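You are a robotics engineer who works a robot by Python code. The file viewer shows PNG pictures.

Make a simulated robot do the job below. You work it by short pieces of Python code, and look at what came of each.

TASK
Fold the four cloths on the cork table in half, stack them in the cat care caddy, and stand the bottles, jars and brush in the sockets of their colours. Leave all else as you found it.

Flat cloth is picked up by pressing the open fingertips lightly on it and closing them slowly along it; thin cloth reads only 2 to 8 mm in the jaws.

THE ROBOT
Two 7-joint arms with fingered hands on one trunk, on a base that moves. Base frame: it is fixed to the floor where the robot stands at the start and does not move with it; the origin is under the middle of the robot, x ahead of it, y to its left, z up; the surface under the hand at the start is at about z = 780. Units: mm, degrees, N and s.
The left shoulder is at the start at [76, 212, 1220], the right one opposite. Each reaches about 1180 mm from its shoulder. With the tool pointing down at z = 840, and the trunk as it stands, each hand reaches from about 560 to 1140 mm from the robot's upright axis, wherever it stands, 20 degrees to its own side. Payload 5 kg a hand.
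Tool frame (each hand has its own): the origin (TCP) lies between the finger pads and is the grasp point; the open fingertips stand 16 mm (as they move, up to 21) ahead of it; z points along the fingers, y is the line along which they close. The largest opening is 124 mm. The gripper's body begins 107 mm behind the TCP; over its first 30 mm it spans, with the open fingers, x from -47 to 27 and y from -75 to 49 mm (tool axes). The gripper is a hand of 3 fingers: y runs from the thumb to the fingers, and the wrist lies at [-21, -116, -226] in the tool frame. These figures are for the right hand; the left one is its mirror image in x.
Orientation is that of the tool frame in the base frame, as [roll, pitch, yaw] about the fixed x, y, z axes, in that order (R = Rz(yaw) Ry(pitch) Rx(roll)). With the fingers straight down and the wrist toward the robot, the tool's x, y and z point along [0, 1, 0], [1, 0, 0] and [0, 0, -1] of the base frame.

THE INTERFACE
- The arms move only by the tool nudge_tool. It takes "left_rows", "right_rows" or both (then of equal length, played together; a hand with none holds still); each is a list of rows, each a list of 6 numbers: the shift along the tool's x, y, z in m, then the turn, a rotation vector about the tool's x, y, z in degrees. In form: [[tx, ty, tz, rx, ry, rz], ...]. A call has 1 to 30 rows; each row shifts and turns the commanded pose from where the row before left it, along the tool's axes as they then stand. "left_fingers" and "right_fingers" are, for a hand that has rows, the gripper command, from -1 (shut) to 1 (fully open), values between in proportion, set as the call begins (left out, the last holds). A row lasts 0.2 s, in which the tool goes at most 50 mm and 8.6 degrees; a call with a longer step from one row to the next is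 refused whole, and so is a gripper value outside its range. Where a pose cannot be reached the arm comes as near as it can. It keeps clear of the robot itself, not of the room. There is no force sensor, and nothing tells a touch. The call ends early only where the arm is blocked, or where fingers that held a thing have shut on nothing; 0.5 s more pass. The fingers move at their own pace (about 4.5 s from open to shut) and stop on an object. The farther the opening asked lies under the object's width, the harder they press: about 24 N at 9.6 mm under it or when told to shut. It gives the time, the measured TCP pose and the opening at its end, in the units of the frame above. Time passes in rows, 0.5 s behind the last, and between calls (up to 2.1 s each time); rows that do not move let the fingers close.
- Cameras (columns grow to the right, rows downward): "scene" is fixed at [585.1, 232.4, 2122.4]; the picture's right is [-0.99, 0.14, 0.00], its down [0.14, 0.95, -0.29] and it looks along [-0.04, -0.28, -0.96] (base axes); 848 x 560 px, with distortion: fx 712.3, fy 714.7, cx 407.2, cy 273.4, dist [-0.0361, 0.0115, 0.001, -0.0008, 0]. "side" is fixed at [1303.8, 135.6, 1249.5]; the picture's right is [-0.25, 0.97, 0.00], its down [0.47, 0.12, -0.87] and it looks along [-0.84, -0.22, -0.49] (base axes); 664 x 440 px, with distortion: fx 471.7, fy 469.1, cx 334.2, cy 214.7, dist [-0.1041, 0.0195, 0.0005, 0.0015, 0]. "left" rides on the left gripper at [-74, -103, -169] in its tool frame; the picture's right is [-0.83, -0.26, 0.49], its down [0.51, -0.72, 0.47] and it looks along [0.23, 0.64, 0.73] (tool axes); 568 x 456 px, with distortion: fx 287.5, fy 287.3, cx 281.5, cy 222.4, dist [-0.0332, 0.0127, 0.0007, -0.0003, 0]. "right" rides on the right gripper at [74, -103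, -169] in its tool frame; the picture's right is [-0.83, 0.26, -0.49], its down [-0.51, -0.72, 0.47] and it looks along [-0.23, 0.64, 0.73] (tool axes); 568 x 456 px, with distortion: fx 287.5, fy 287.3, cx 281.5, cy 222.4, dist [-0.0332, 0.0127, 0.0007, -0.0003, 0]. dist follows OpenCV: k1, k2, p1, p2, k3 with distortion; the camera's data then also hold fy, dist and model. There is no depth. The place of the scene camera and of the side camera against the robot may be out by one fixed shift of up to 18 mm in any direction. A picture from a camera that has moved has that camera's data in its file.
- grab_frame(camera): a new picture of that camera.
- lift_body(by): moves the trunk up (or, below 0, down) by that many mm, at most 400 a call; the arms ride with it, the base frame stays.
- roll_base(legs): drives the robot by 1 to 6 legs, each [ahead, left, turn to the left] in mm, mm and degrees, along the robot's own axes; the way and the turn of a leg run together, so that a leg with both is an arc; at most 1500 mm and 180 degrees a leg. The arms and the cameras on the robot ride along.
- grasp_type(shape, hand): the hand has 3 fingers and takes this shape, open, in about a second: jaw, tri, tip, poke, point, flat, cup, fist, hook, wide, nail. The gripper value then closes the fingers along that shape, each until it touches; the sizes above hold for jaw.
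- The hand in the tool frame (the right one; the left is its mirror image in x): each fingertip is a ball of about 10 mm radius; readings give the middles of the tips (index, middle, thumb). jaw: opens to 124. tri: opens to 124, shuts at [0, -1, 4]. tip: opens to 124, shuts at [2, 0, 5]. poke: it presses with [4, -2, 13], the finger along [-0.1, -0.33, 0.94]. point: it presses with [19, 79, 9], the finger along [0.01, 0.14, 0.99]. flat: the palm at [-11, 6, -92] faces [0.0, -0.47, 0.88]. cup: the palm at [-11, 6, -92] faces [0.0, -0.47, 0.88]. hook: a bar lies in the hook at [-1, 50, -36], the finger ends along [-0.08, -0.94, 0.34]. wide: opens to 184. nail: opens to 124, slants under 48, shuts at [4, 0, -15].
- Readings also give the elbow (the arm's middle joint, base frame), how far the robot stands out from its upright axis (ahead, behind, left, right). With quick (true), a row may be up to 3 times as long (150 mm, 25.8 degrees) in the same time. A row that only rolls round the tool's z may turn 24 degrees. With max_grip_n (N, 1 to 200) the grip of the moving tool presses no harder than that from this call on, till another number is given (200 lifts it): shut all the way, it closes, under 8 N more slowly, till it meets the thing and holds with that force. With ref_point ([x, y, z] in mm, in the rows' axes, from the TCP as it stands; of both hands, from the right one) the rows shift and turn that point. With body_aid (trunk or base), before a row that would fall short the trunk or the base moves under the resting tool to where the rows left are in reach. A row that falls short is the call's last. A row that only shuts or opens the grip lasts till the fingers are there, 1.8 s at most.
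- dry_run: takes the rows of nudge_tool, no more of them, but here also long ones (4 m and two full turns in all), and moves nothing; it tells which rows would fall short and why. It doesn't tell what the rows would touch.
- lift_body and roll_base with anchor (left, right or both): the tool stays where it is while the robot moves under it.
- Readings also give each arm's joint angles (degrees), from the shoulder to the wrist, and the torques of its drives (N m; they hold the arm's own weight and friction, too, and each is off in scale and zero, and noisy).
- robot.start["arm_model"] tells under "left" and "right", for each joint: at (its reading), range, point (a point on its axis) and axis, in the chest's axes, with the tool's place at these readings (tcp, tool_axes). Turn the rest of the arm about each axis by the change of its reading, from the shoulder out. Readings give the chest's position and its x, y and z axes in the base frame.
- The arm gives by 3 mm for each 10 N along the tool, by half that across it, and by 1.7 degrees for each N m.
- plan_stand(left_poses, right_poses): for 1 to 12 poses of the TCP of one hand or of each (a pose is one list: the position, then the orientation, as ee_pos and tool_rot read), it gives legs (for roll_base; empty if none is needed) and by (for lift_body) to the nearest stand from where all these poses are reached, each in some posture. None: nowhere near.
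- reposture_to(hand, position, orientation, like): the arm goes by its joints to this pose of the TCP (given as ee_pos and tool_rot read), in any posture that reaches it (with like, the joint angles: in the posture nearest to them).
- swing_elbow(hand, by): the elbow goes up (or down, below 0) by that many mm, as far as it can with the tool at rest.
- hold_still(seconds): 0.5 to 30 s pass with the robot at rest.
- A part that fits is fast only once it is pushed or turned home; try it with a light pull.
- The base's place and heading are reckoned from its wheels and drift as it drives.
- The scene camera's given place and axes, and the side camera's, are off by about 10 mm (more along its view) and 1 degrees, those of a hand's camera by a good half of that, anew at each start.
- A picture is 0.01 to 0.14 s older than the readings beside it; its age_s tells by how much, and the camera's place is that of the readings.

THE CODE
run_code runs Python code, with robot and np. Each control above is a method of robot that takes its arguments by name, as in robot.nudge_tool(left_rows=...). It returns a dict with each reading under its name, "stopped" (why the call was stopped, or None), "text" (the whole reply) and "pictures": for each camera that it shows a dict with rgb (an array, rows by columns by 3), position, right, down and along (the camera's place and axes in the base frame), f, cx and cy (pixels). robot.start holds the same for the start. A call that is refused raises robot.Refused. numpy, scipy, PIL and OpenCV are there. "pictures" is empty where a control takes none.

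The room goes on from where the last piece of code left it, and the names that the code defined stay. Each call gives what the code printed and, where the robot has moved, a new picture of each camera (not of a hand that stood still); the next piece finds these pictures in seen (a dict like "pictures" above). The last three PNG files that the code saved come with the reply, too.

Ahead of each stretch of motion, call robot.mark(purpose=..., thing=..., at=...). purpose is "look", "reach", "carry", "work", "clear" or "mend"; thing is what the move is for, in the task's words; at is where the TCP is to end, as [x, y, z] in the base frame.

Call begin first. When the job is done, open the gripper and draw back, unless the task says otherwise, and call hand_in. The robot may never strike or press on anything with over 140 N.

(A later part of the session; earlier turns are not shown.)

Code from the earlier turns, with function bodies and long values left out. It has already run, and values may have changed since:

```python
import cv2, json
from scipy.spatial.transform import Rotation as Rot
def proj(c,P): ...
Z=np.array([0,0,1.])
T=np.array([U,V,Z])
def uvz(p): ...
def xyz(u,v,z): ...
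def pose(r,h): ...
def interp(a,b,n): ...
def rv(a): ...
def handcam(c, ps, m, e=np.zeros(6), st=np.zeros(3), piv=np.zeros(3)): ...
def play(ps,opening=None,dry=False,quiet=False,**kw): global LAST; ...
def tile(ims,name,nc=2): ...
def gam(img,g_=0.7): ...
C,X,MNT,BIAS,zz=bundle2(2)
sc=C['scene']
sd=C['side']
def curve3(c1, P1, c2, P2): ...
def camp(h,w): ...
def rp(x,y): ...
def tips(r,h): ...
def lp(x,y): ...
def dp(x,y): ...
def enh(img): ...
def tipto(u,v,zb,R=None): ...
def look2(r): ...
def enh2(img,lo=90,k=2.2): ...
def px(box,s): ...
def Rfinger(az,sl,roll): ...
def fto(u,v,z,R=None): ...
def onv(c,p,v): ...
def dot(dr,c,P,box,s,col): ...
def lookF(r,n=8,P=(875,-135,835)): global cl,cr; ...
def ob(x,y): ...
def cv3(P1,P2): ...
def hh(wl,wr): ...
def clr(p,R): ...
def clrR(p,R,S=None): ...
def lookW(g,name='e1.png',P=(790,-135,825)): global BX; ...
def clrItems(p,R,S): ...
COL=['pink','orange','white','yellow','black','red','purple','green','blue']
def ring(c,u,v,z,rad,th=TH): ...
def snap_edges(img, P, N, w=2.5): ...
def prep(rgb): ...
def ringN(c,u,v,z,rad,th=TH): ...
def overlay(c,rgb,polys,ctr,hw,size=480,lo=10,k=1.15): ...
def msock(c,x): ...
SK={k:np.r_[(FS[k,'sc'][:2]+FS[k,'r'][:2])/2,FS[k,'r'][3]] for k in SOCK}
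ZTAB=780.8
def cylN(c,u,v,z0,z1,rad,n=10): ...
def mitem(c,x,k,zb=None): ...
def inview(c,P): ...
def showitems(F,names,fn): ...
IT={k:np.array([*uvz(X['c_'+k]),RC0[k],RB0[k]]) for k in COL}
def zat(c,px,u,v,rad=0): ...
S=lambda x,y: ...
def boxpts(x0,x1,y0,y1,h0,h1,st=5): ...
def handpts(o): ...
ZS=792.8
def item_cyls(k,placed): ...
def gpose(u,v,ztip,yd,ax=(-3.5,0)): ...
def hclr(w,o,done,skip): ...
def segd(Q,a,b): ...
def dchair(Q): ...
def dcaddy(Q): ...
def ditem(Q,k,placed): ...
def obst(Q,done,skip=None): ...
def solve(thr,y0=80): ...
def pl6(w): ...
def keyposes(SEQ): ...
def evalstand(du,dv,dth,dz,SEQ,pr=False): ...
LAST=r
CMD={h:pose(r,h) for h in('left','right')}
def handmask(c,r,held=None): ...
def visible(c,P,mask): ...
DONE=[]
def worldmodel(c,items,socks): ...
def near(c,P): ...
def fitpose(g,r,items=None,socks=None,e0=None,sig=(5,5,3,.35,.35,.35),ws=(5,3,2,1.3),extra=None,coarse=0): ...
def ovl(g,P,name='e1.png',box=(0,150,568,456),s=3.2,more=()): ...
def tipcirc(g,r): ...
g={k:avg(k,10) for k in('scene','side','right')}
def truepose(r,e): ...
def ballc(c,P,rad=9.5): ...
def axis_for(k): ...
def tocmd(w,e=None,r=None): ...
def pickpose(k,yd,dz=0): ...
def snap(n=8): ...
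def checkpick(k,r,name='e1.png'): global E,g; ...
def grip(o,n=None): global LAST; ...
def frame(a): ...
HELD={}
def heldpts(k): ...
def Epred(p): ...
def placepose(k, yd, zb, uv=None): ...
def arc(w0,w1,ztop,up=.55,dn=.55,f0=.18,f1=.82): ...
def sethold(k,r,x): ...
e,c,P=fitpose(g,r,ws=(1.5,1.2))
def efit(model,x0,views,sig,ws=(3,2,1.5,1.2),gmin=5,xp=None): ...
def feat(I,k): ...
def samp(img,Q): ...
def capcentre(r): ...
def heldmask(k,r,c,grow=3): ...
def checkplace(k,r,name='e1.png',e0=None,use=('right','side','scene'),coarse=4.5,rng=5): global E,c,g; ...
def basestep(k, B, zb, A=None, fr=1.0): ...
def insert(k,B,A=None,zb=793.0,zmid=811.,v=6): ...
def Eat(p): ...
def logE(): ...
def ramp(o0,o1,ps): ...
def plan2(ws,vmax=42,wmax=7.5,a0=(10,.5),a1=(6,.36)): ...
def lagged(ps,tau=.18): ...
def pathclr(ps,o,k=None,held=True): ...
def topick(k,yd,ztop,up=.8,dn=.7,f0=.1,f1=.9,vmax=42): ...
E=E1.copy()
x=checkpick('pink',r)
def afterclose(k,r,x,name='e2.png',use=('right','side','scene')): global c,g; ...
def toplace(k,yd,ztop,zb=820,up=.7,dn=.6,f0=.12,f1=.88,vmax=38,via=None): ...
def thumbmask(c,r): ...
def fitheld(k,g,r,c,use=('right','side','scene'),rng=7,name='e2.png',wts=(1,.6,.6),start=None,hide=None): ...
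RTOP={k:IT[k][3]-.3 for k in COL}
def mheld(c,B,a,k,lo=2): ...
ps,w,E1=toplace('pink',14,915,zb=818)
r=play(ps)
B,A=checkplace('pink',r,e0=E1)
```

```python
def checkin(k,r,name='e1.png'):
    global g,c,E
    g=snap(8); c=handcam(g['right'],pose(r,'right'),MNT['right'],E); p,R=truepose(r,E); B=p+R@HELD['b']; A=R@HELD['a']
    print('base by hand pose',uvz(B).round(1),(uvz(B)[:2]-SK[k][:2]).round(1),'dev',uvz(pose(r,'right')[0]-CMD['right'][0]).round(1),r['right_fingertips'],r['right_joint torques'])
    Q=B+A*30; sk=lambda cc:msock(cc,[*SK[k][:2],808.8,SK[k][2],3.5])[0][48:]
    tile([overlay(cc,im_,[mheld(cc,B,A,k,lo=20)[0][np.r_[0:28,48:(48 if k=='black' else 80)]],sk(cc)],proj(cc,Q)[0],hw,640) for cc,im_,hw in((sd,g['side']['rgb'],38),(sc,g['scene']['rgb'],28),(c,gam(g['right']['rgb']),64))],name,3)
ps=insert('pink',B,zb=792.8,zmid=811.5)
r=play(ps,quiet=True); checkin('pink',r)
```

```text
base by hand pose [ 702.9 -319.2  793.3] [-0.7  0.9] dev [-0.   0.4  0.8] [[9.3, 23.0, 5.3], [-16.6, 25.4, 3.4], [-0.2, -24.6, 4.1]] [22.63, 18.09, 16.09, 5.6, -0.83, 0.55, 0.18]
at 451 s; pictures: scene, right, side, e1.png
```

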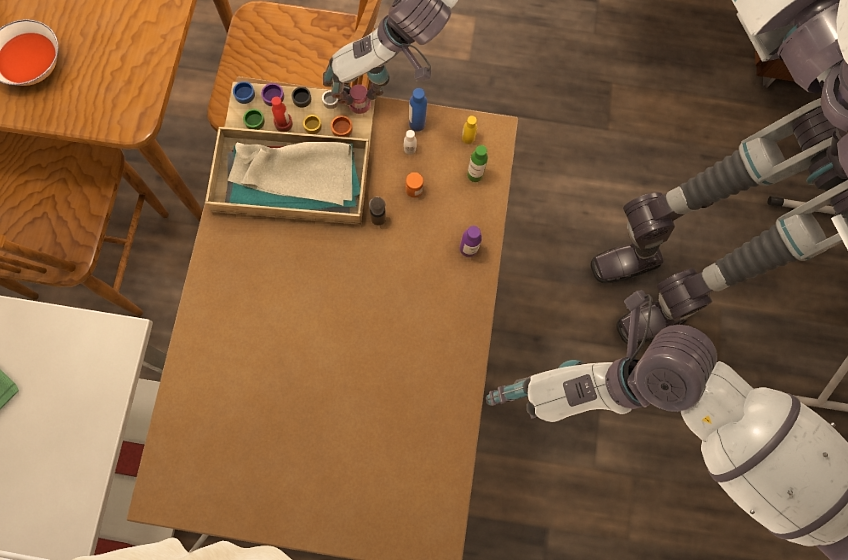

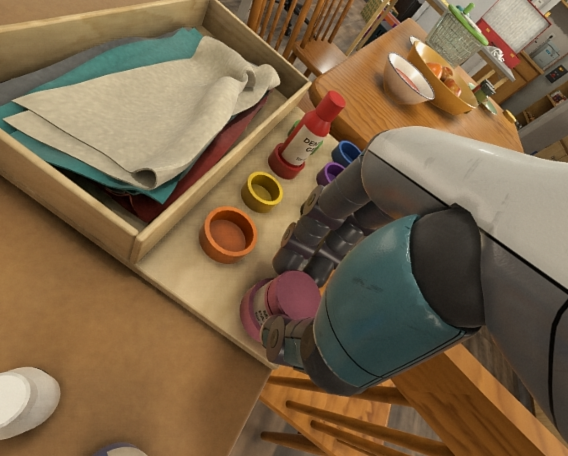

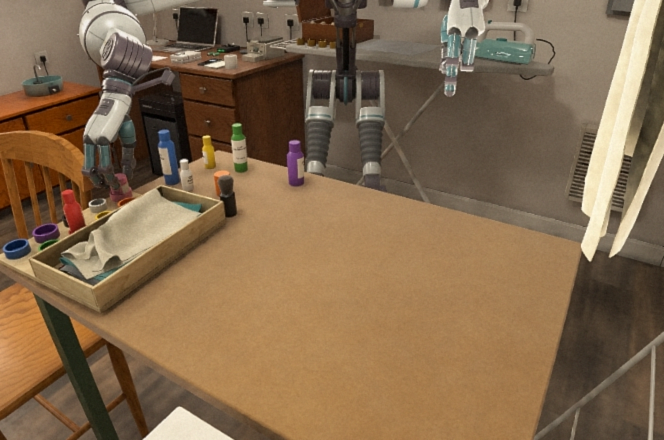

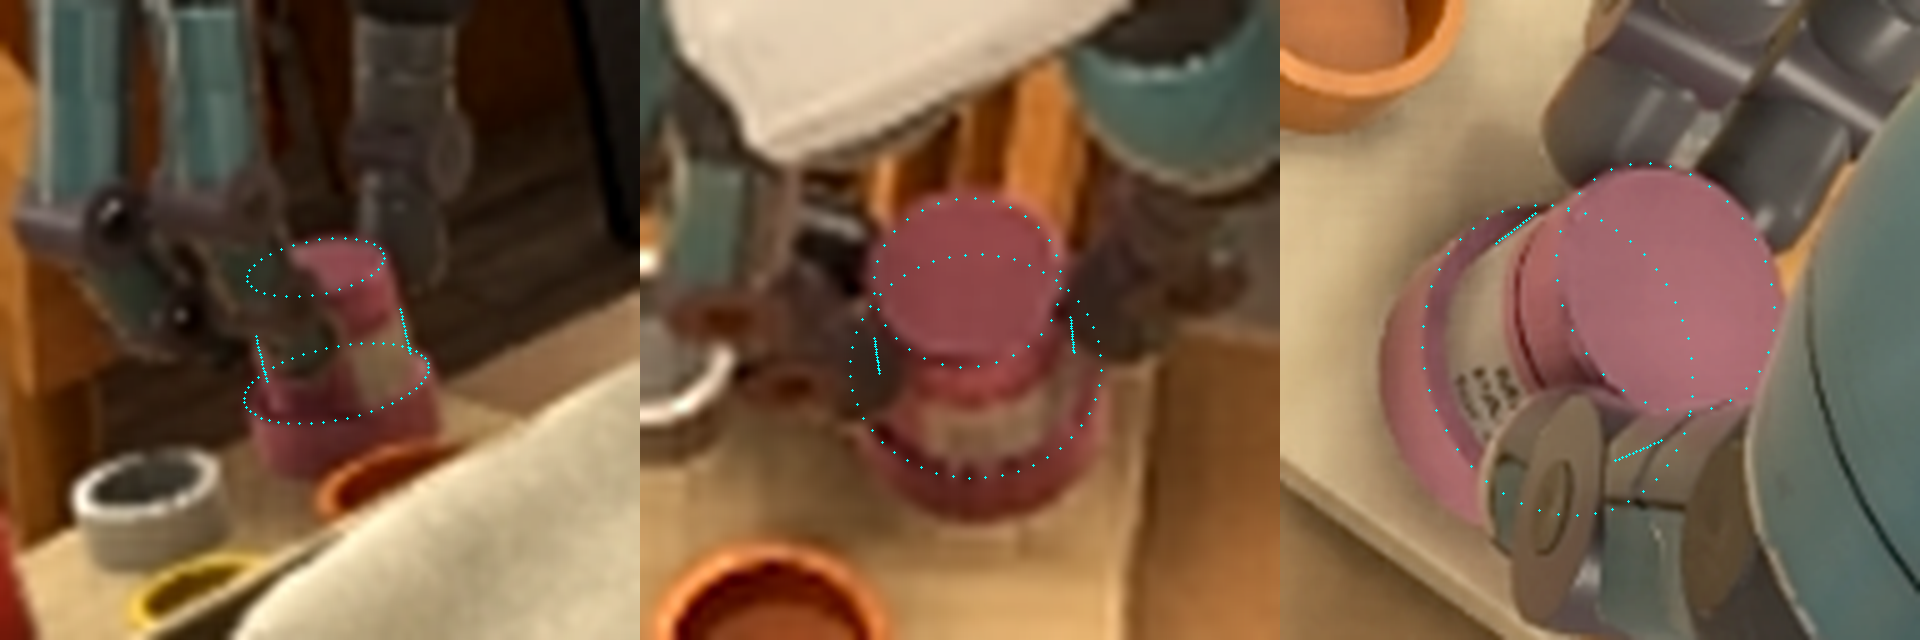

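```python
DEV0=xyz(.2,-.1,.4)
def tocmd(w,e=None,r=None):
    e=E if e is None else e; return (w[0]-e[:3]-DEV0,rv(e[3:]).T@w[1])
def basestep(k,B,zb,A=None,fr=1.):
    p,R=CMD['right']; dv=pose(LAST,'right')[0]-p-DEV0; d=xyz(*SK[k][:2],zb)-B+.7*dv; M=np.eye(3) if A is None else Rot.from_rotvec(np.cross(A,Z)*fr).as_matrix(); off=R@HELD['b']
    return (p+off+d-M@off,M@R)
def topick(k,yd,ztop,up=.8,dn=.7,f0=.1,f1=.9,vmax=42,via=None):
    wt=pickpose(k,yd); w=tocmd(wt,Eat(wt[0])); ws=arc(CMD['right'],w,ztop,up,dn,f0,f1)
    if via is not None:
        m=interp(ws[1],ws[2],2)[0]; ws.insert(2,(m[0]+xyz(*via),m[1]))
    return plan2(ws,vmax),w,Eat(wt[0])
DONE.append('pink')
for zt,via in((885,(20,25,0)),(895,(22,30,0)),(935,None)):
    ps,w,E1=topick('white',5,zt,via=via); print(zt); pathclr(ps,(43,27),held=False)
```

```text
885
cmd 10 3pin 6pin 21cha 17blu 11blu 16blu 16whi 5whi 5whi 4whi
lag 24 3pin 2pin 1pin 0pin 3pin 12pin 18pin 21blu 17blu 13blu 8blu 8blu 11blu 15blu 14whi 9whi 4whi 5whi 7whi 6whi 5whi 5whi 5whi 5whi
895
cmd 11 3pin 6pin 17cha 25blu 23blu 22blu 25blu 14whi 5whi 5whi 4whi
lag 26 3pin 2pin 1pin 0pin 4pin 13pin 21pin 25blu 24blu 24blu 20blu 17blu 18blu 18blu 22blu 20whi 14whi 9whi 6whi 6whi 6whi 5whi 5whi 5whi 5whi 5whi
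935
cmd 12 3pin 6pin 17cha 25cha 41blu 22blu 27blu 28blu 17whi 5whi 5whi 4whi
lag 28 3pin 2pin 1pin 0pin 4pin 13pin 17cha 17cha 25cha 35cha 38blu 30blu 25blu 17blu 17blu 24blu 27blu 28blu 25whi 16whi 8whi 5whi 5whi 5whi 5whi 5whi 5whi 5whi
at 451 s; pictures: none, as the robot has not moved
```

```python
ps,w,E1=topick('white',5,895,via=(22,30,0)); pathclr(ps,43,held=False)
assert play(ps,dry=True)
robot.mark(purpose='clear',thing='pink jar',at=(CMD['right'][0]+[0,0,40]).tolist())
r=grip(44)
robot.mark(purpose='reach',thing='white bottle',at=w[0].tolist())
r=play(ps); E=E1.copy()
x=checkpick('white',r); logE()
```

```text
cmd 11 3pin 7pin 17cha 25blu 23blu 20blu 25blu 18whi 13whi 13whi 11whi
lag 26 3pin 3pin 3pin 3pin 5pin 13pin 21pin 25blu 24blu 24blu 20blu 17blu 14blu 17blu 22blu 21whi 17whi 14whi 14whi 14whi 14whi 13whi 13whi 12whi 12whi 12whi
dry 11 every row is in reach
t 452.2 None opening 43.7 [[9.0, 31.5, 5.1], [-16.0, 31.8, 5.2], [-1.2, -33.4, 3.2]] dev [0.1 0.1 0.3]
t 454.8 stopped None base [-215.3, -210.3, 11.4] chest [-158.4, -200.2, 1233.5]
  left [ 300.9  242.6 1021. ] dev [-0.4 -0.1  0. ] [0. 0. 0.] open 0.0 q [122, 68, -91, 131, 60, -73, 65] elb [-196.  436. 1238.]
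  right [ 578.6 -236.4  847.7] dev [ 0.3 -0.3  0.1] [0.  0.  0.2] open 44.1 q [82, 67, -69, 125, 35, -81, 83] elb [ 387. -703. 1104.]
true-told [ 6.7 -2.9 -1.7] rot [-0.27, -0.14, -0.21] sd [0.1, 0.11, 0.24] edges 304 / 355 mad 0.33 ['orange', 'white', 'black', 'blue'] ['orange', 'white', 'yellow', 'black', 'purple', 'green', 'blue']
white seen at [ 586.7 -242.2] model [ 586.7 -242.2] sd [0.1 0.1] axis in tool [-3.   1.2  4.2] want [-3.6  2. ] 4.5 tilt [0.001, -0.003]
at 455 s; pictures: scene, right, side, e1.png
```

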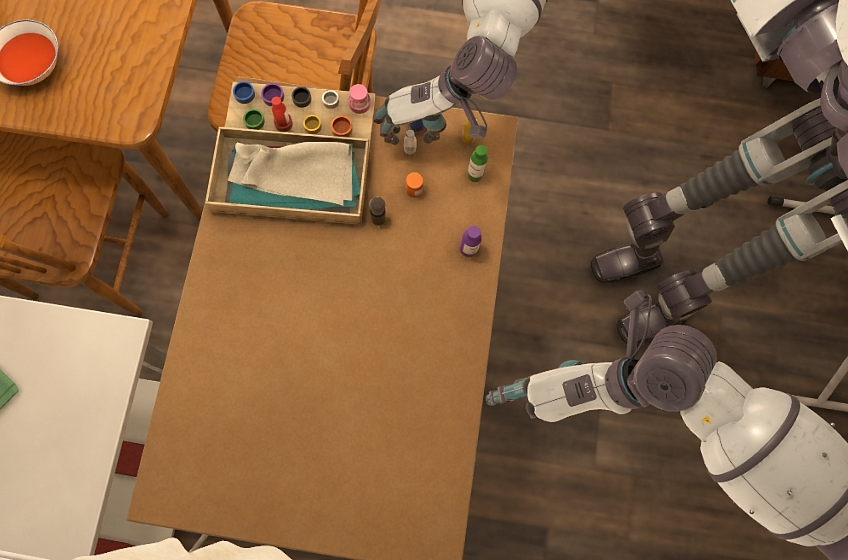

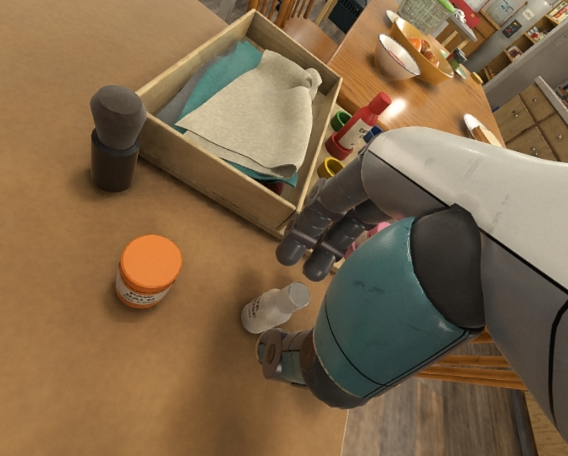

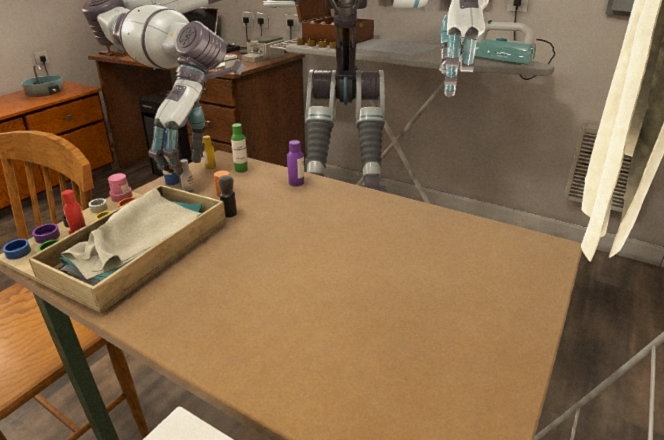

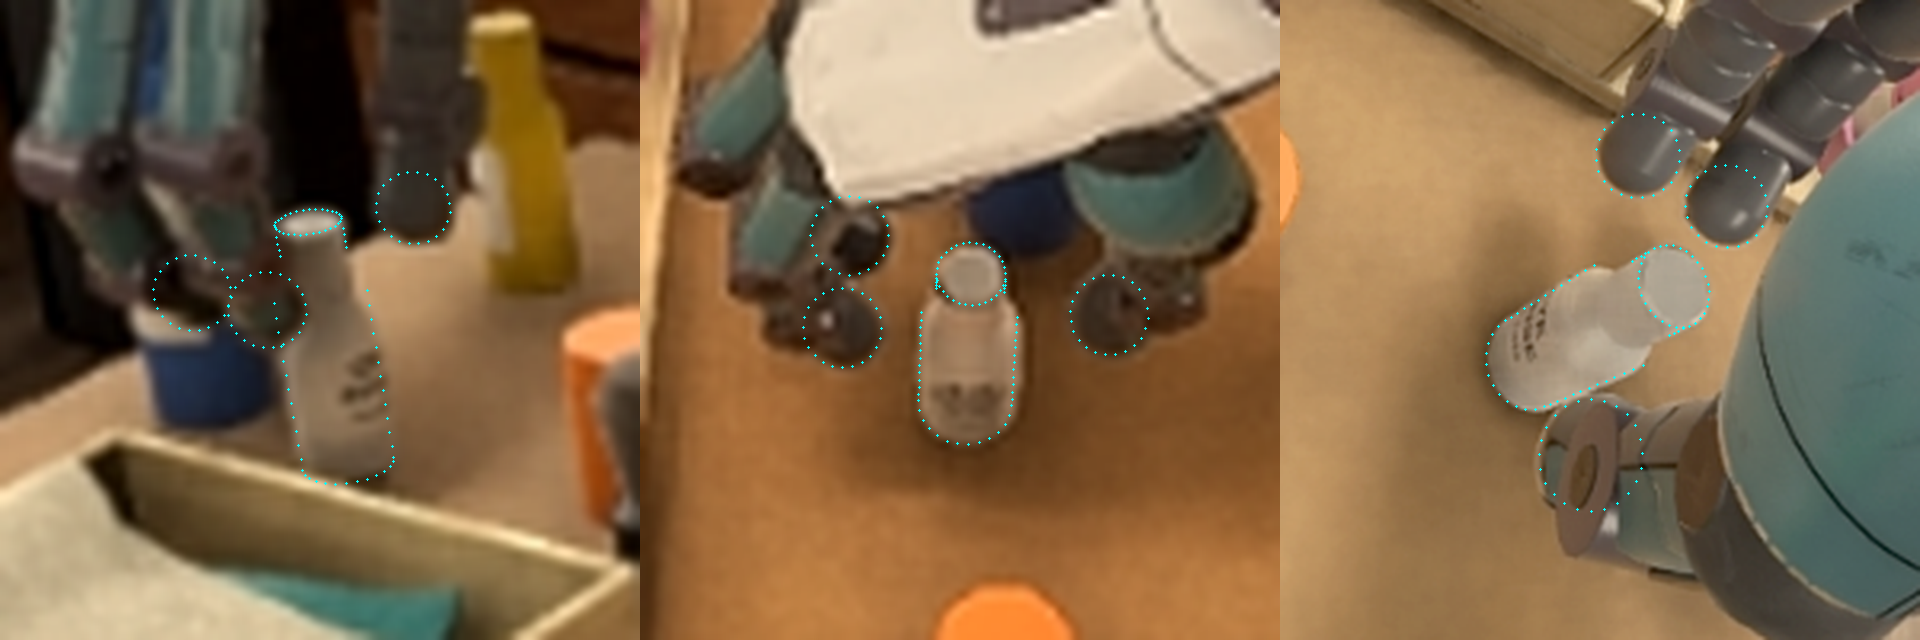

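```python
r=grip(0,10); print(r['right_opening'])
B,A=afterclose('white',r,x)
for zt,via in((920,None),(925,(0,15,0))):
    ps,w,E1=toplace('white',6,zt,zb=818,via=via); print(zt); pathclr(ps,10,'white')
```

```text
t 456.9 None opening 8.4 [[9.3, 10.7, 5.2], [-15.8, 12.7, 4.7], [0.8, -14.5, 2.9]] dev [-0.  -0.5  0.2]
8.4
white coarse [-1.0, -3.0, 0.0, -1.0, 0.0] base in tool [-3.6 -1.3 65.2] cap [-3.7  1.5] tips say [-4.1  1.2] sd [0.25, 0.23, 0.49, 0.3, 0.37] 
 lean deg (u,v) [2.6 0.2] base [ 584.  -243.3  780.9] off socket [-179.    72.2]
920
cmd 11 18blu 18blu 19blu 24blu 20blu 30blu 12*pin 11*pin 23*pin 27cha 27cha
lag 26 18blu 18blu 18blu 18blu 18blu 18blu 18blu 22blu 25blu 25blu 19blu 17blu 24blu 30*pin 16*pin 11*pin 10*pin 9*pin 12*pin 18*pin 23*pin 25*pin 27*pin 28cha 27cha 27cha
925
cmd 12 18blu 18blu 19blu 23blu 26blu 35blu 28*pin 16*pin 22*pin 29*pin 27cha 27cha
lag 28 18blu 18blu 18blu 18blu 18blu 18blu 18blu 22blu 24blu 27*blu 25blu 24blu 29blu 36*cad 31*pin 21*pin 16*pin 15*pin 14*pin 17*pin 21*pin 24*pin 26*pin 27*pin 27cha 27cha 27cha 27cha
at 457 s; pictures: scene, right, side, e2.png
```

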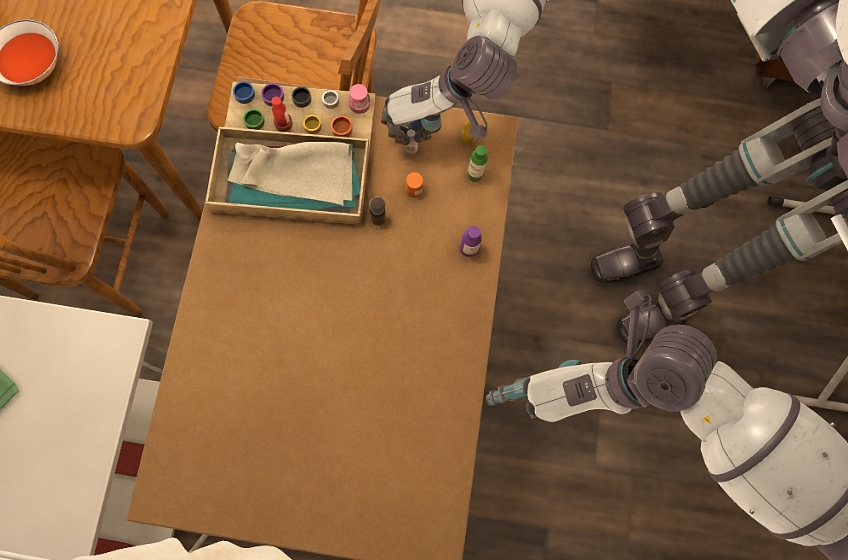

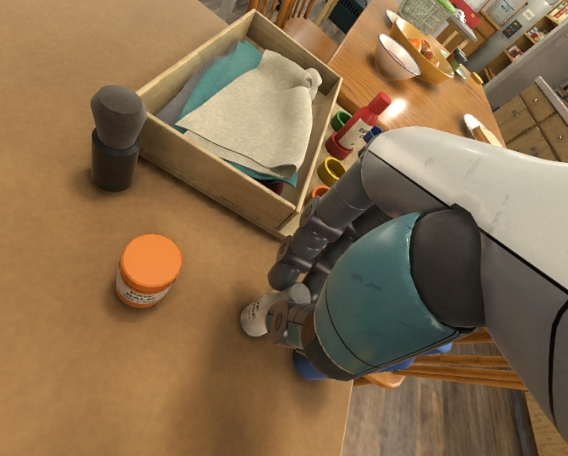

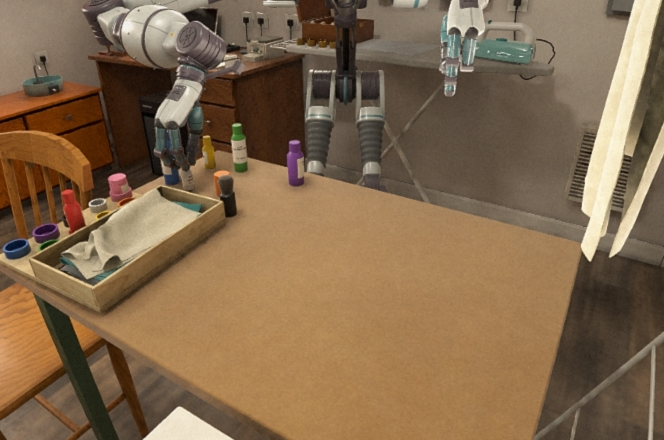

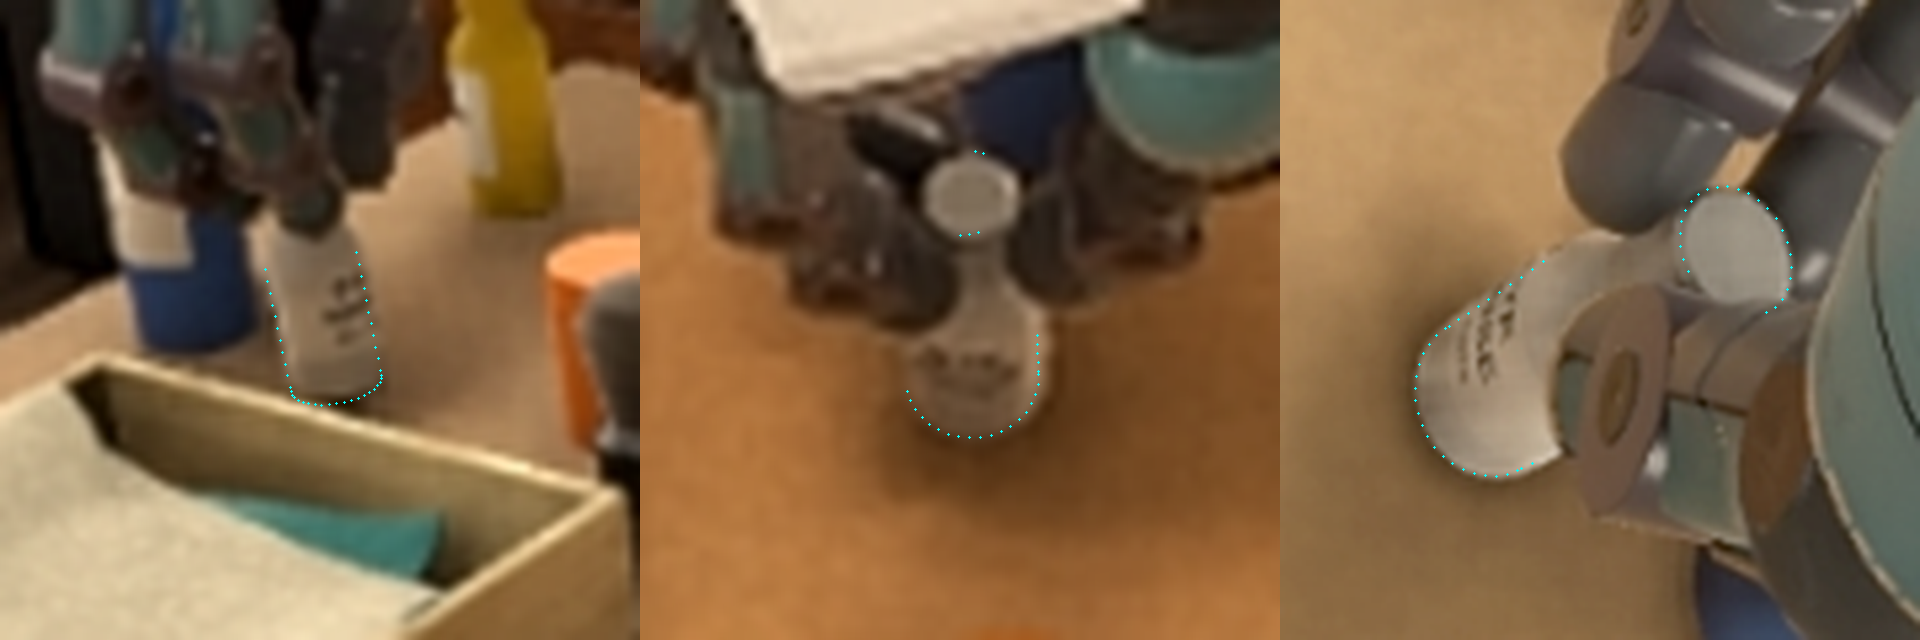

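```python
ps,w,E1=toplace('white',6,930,zb=818,via=(0,15,0)); pathclr(ps,10,'white')
wf=placepose('white',6,793); print('final',hclr(wf,10,DONE,'white'),hclr(wf,22,DONE,'white'))
assert play(ps,dry=True)
robot.mark(purpose='carry',thing='white bottle',at=(w[0]-[0,0,25]).tolist())
r=play(ps); print(r['right_fingertips'])
B,A=checkplace('white',r,e0=E1); logE()
```

```text
cmd 12 18blu 18blu 19blu 23blu 28*blu 35blu 32*pin 21*pin 25*pin 29*pin 27cha 27cha
lag 28 18blu 18blu 18blu 18blu 18blu 18blu 18blu 22blu 24blu 27*blu 27blu 26blu 30blu 39blu 35*pin 26*pin 21*pin 20*pin 18*pin 19*pin 21*pin 24*pin 26*pin 27*pin 28cha 27cha 27cha 27cha
final (np.float64(13.814039397386288), 'pink') (np.float64(9.63189378796707), 'pink')
dry 12 every row is in reach
t 460.0 stopped None base [-215.3, -210.3, 11.4] chest [-158.9, -200.4, 1234.1]
  left [ 300.7  242.4 1021.2] dev [-0.6 -0.3  0.2] [0. 0. 0.] open 0.0 q [122, 68, -91, 131, 60, -73, 65] elb [-196.  436. 1238.]
  right [ 756.9 -308.5  886.1] dev [ 0.3 -0.2  0.4] [ 0.2 -0.   0.4] open 9.1 q [86, 69, -64, 103, 44, -67, 63] elb [ 388. -712. 1128.]
[[9.1, 11.2, 4.5], [-15.8, 12.7, 4.7], [1.3, -15.2, 2.8]]
true-told [ 4.2 -3.8 -2.5] rot [-0.34, -0.13, -0.26] sd [0.13, 0.23, 0.33] edges 449 / 509 mad 0.10 [] ['orange', 'white', 'yellow', 'black', 'purple', 'green', 'blue']
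white coarse [1.0, 0.0, 0.0, 1.0, 0.0] base in tool [-2.4 -1.3 64.6] cap [-2.5  0.8] tips say [-4.   0.7] sd [0.25, 0.22, 0.46, 0.3, 0.33] 
 lean deg (u,v) [-0.5 -0.2] base [ 762.8 -314.5  819.1] off socket [-0.1  1. ]
at 460 s; pictures: scene, right, side, e3.png, e1.png
```

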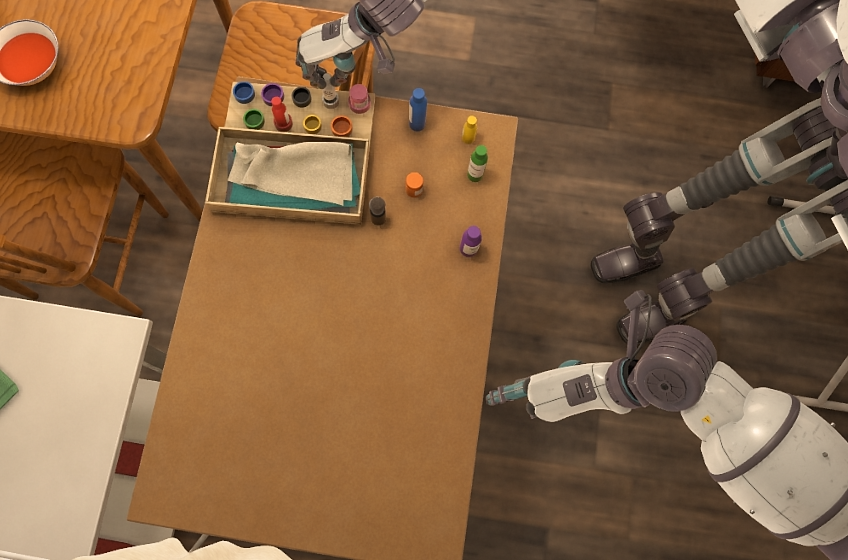

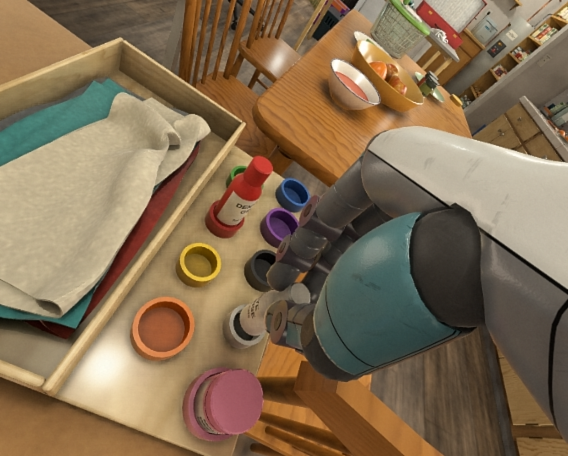

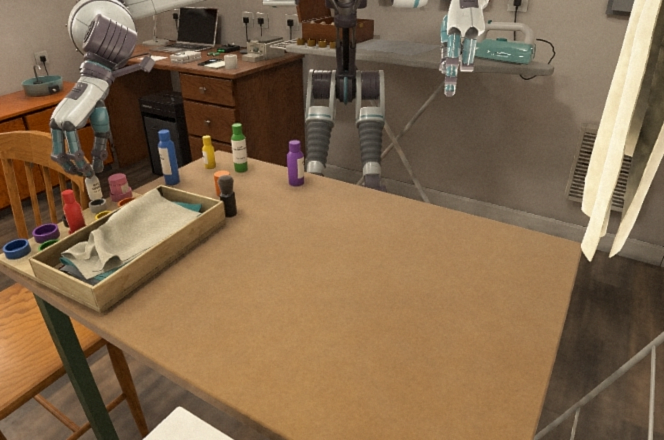

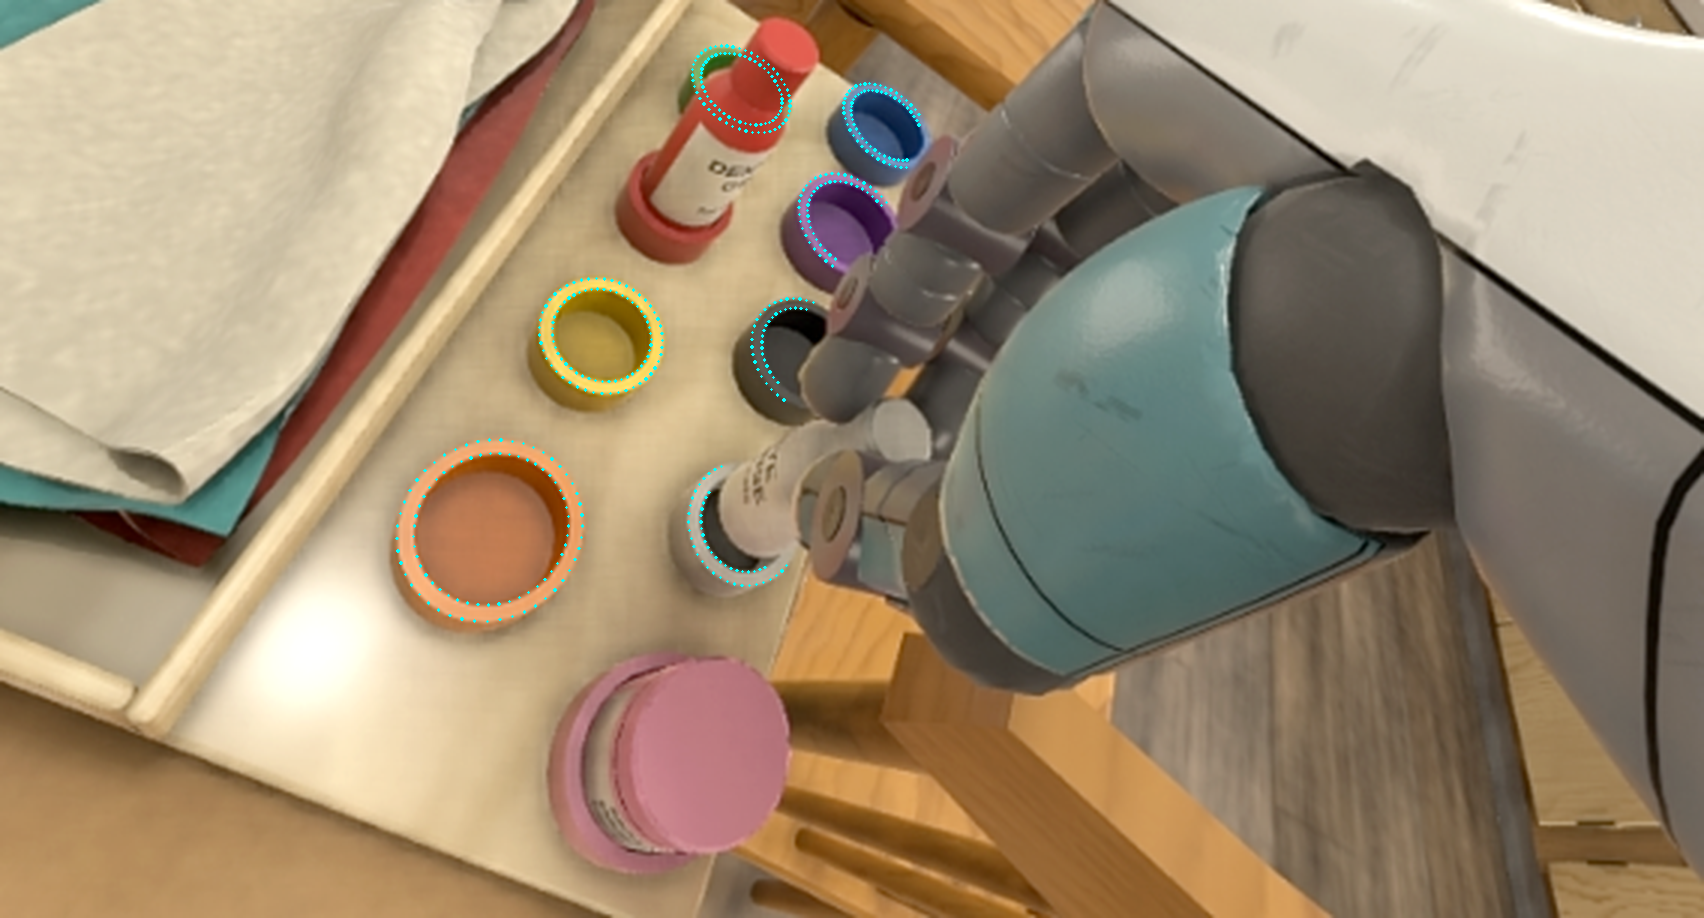

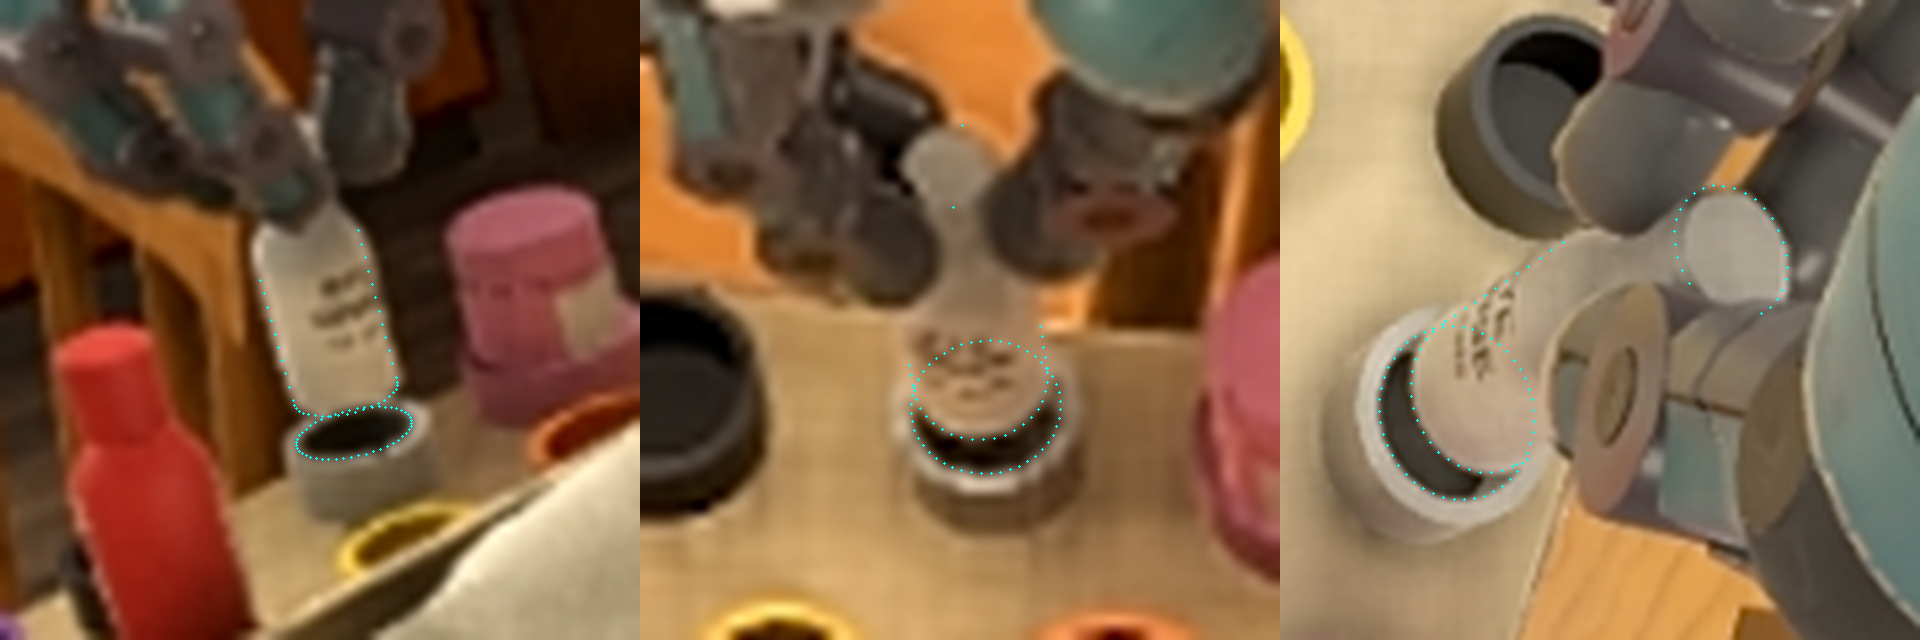

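```python
ps=insert('white',B-xyz(0,.25,0),zb=793,zmid=811.5)
r=play(ps,quiet=True); checkin('white',r)
```

```text
base by hand pose [ 763.1 -315.3  793.3] [0.2 0.2] dev [ 0.4 -0.1  0.7] [[9.1, 11.2, 4.5], [-15.8, 12.7, 4.7], [1.3, -15.2, 2.8]] [27.2, 16.74, 17.34, 5.76, -1.07, 0.6, 0.27]
at 461 s; pictures: scene, right, side, e1.png
```

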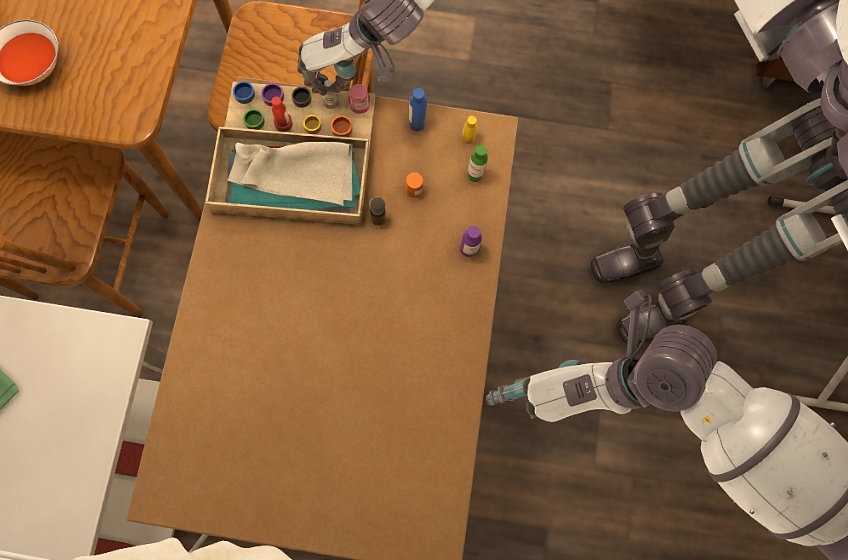

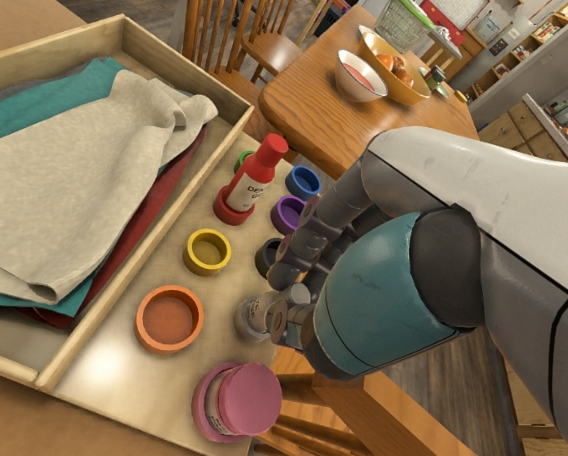

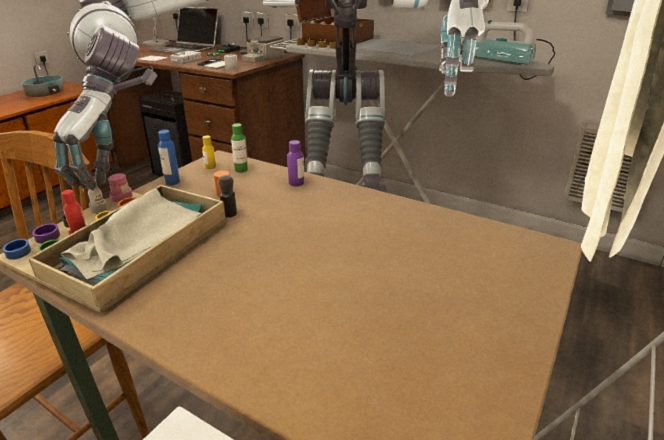

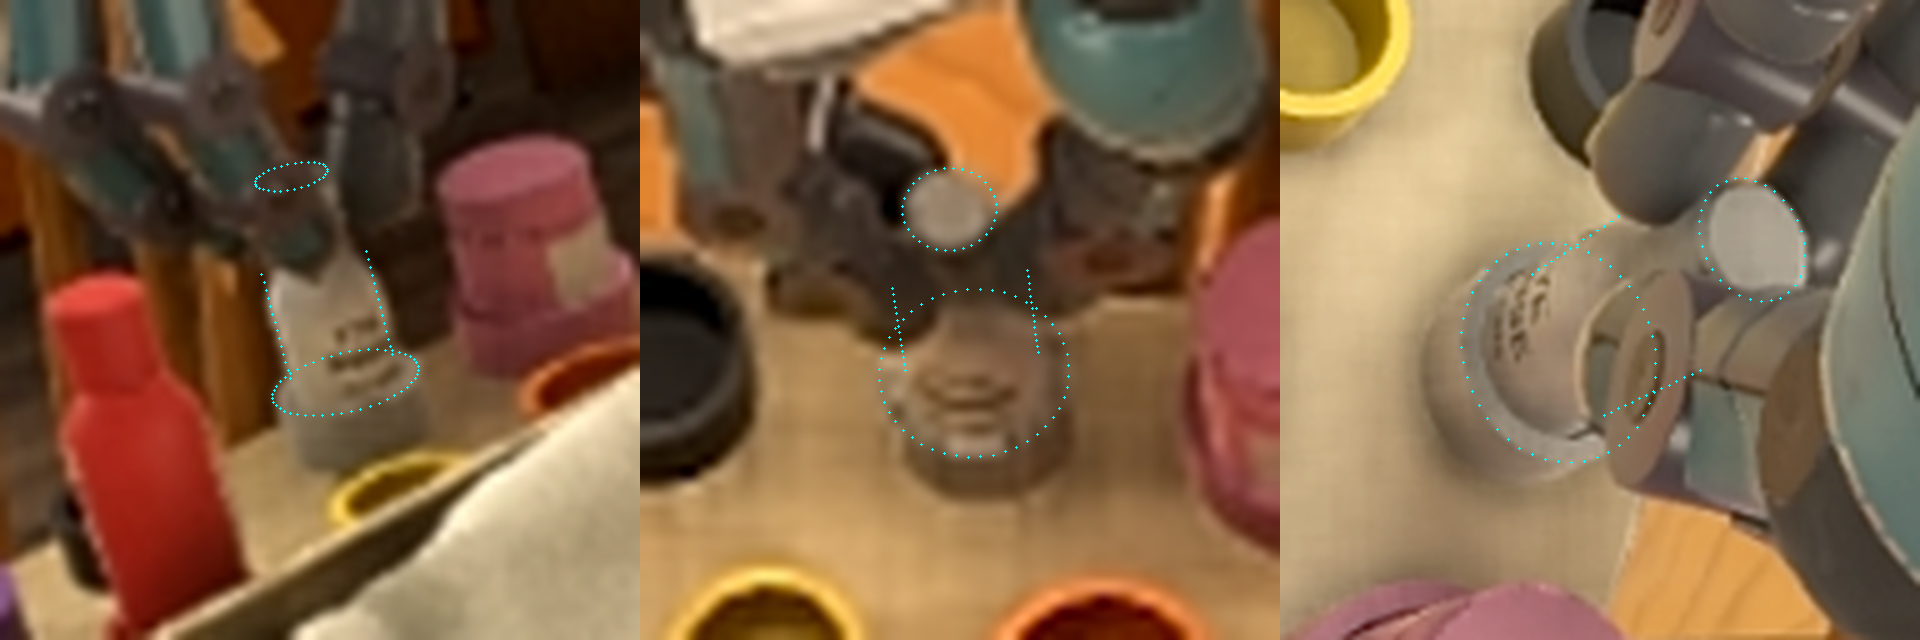

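```python
DONE.append('white')
ps,w,E1=topick('orange',3,902,via=(10,18,0)); pathclr(ps,(22,47),held=False)
assert play(ps,dry=True)
```

```text
cmd 13 3whi 8whi 20whi 23whi 44whi 42cad 42cad 53cad 42bla 23ora 8ora 7ora 7ora
lag 30 2whi 4whi 5whi 7whi 7whi 11whi 15whi 18whi 20whi 25whi 36whi 43cad 42cad 42cad 42cad 43cad 47cad 51ora 45ora 37ora 27ora 19ora 12ora 8ora 8ora 7ora 7ora 7ora 7ora 7ora
dry 13 every row is in reach
at 461 s; pictures: scene, side
```

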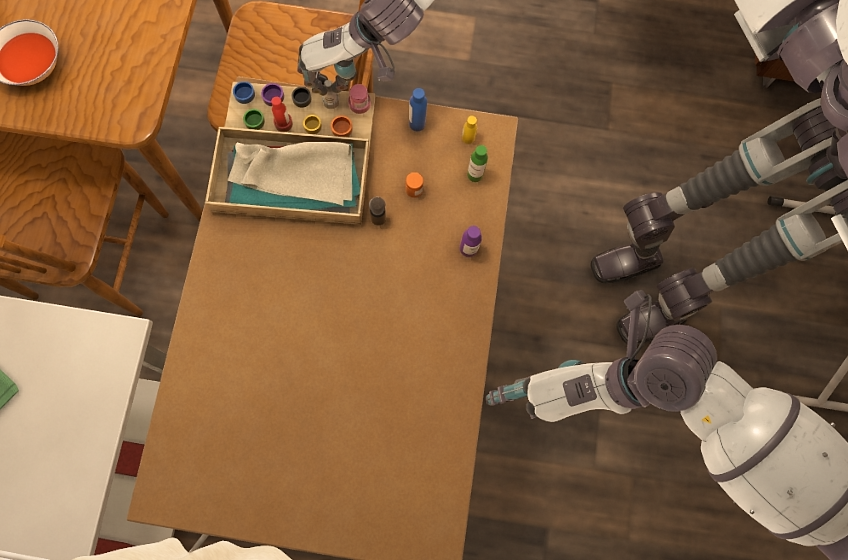

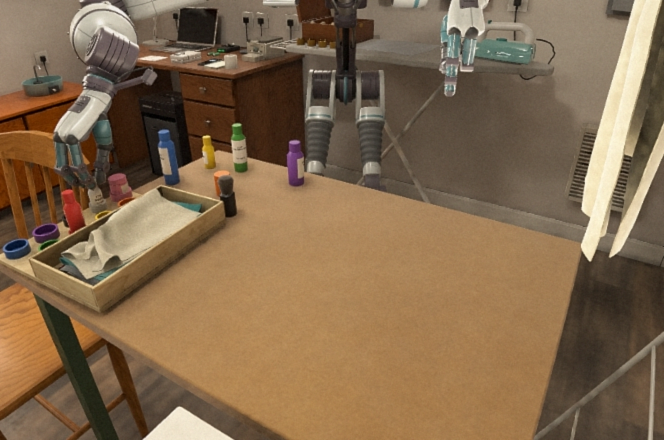

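```python
robot.mark(purpose='clear',thing='white bottle',at=(CMD['right'][0]+[0,0,35]).tolist())
r=grip(22)
robot.mark(purpose='reach',thing='orange jar',at=w[0].tolist())
r=play(ps,opening=47); E=E1.copy()
x=checkpick('orange',r); logE()
```

```text
t 462.8 None opening 22.4 [[9.5, 19.8, 5.9], [-15.7, 21.3, 5.2], [-0.5, -22.6, 2.7]] dev [ 0.2 -0.3  1. ]
t 465.7 stopped None base [-215.3, -210.3, 11.4] chest [-158.7, -200.4, 1234.1]
  left [ 300.8  242.4 1021.2] dev [-0.5 -0.3  0.2] [0. 0. 0.] open 0.0 q [122, 68, -91, 131, 60, -73, 65] elb [-196.  436. 1238.]
  right [ 555.3 -148.9  831. ] dev [0.1 0.5 0.5] [-0.  -0.3  0.2] open 46.7 q [83, 54, -71, 122, 31, -91, 88] elb [ 425. -619. 1059.]
true-told [ 6.3 -3.4 -2. ] rot [-0.14, -0.2, 0.04] sd [0.15, 0.17, 0.41] edges 119 / 123 mad 0.30 ['orange', 'black', 'blue'] ['orange', 'yellow', 'black', 'purple', 'green', 'blue']
orange seen at [ 563.8 -155.5] model [ 563.5 -155.5] sd [0.2 0.2] axis in tool [-3.3  2.1  5.1] want [-3.6  1. ] 4.5 tilt [0.004, -0.006]
at 466 s; pictures: scene, right, side, e1.png
```

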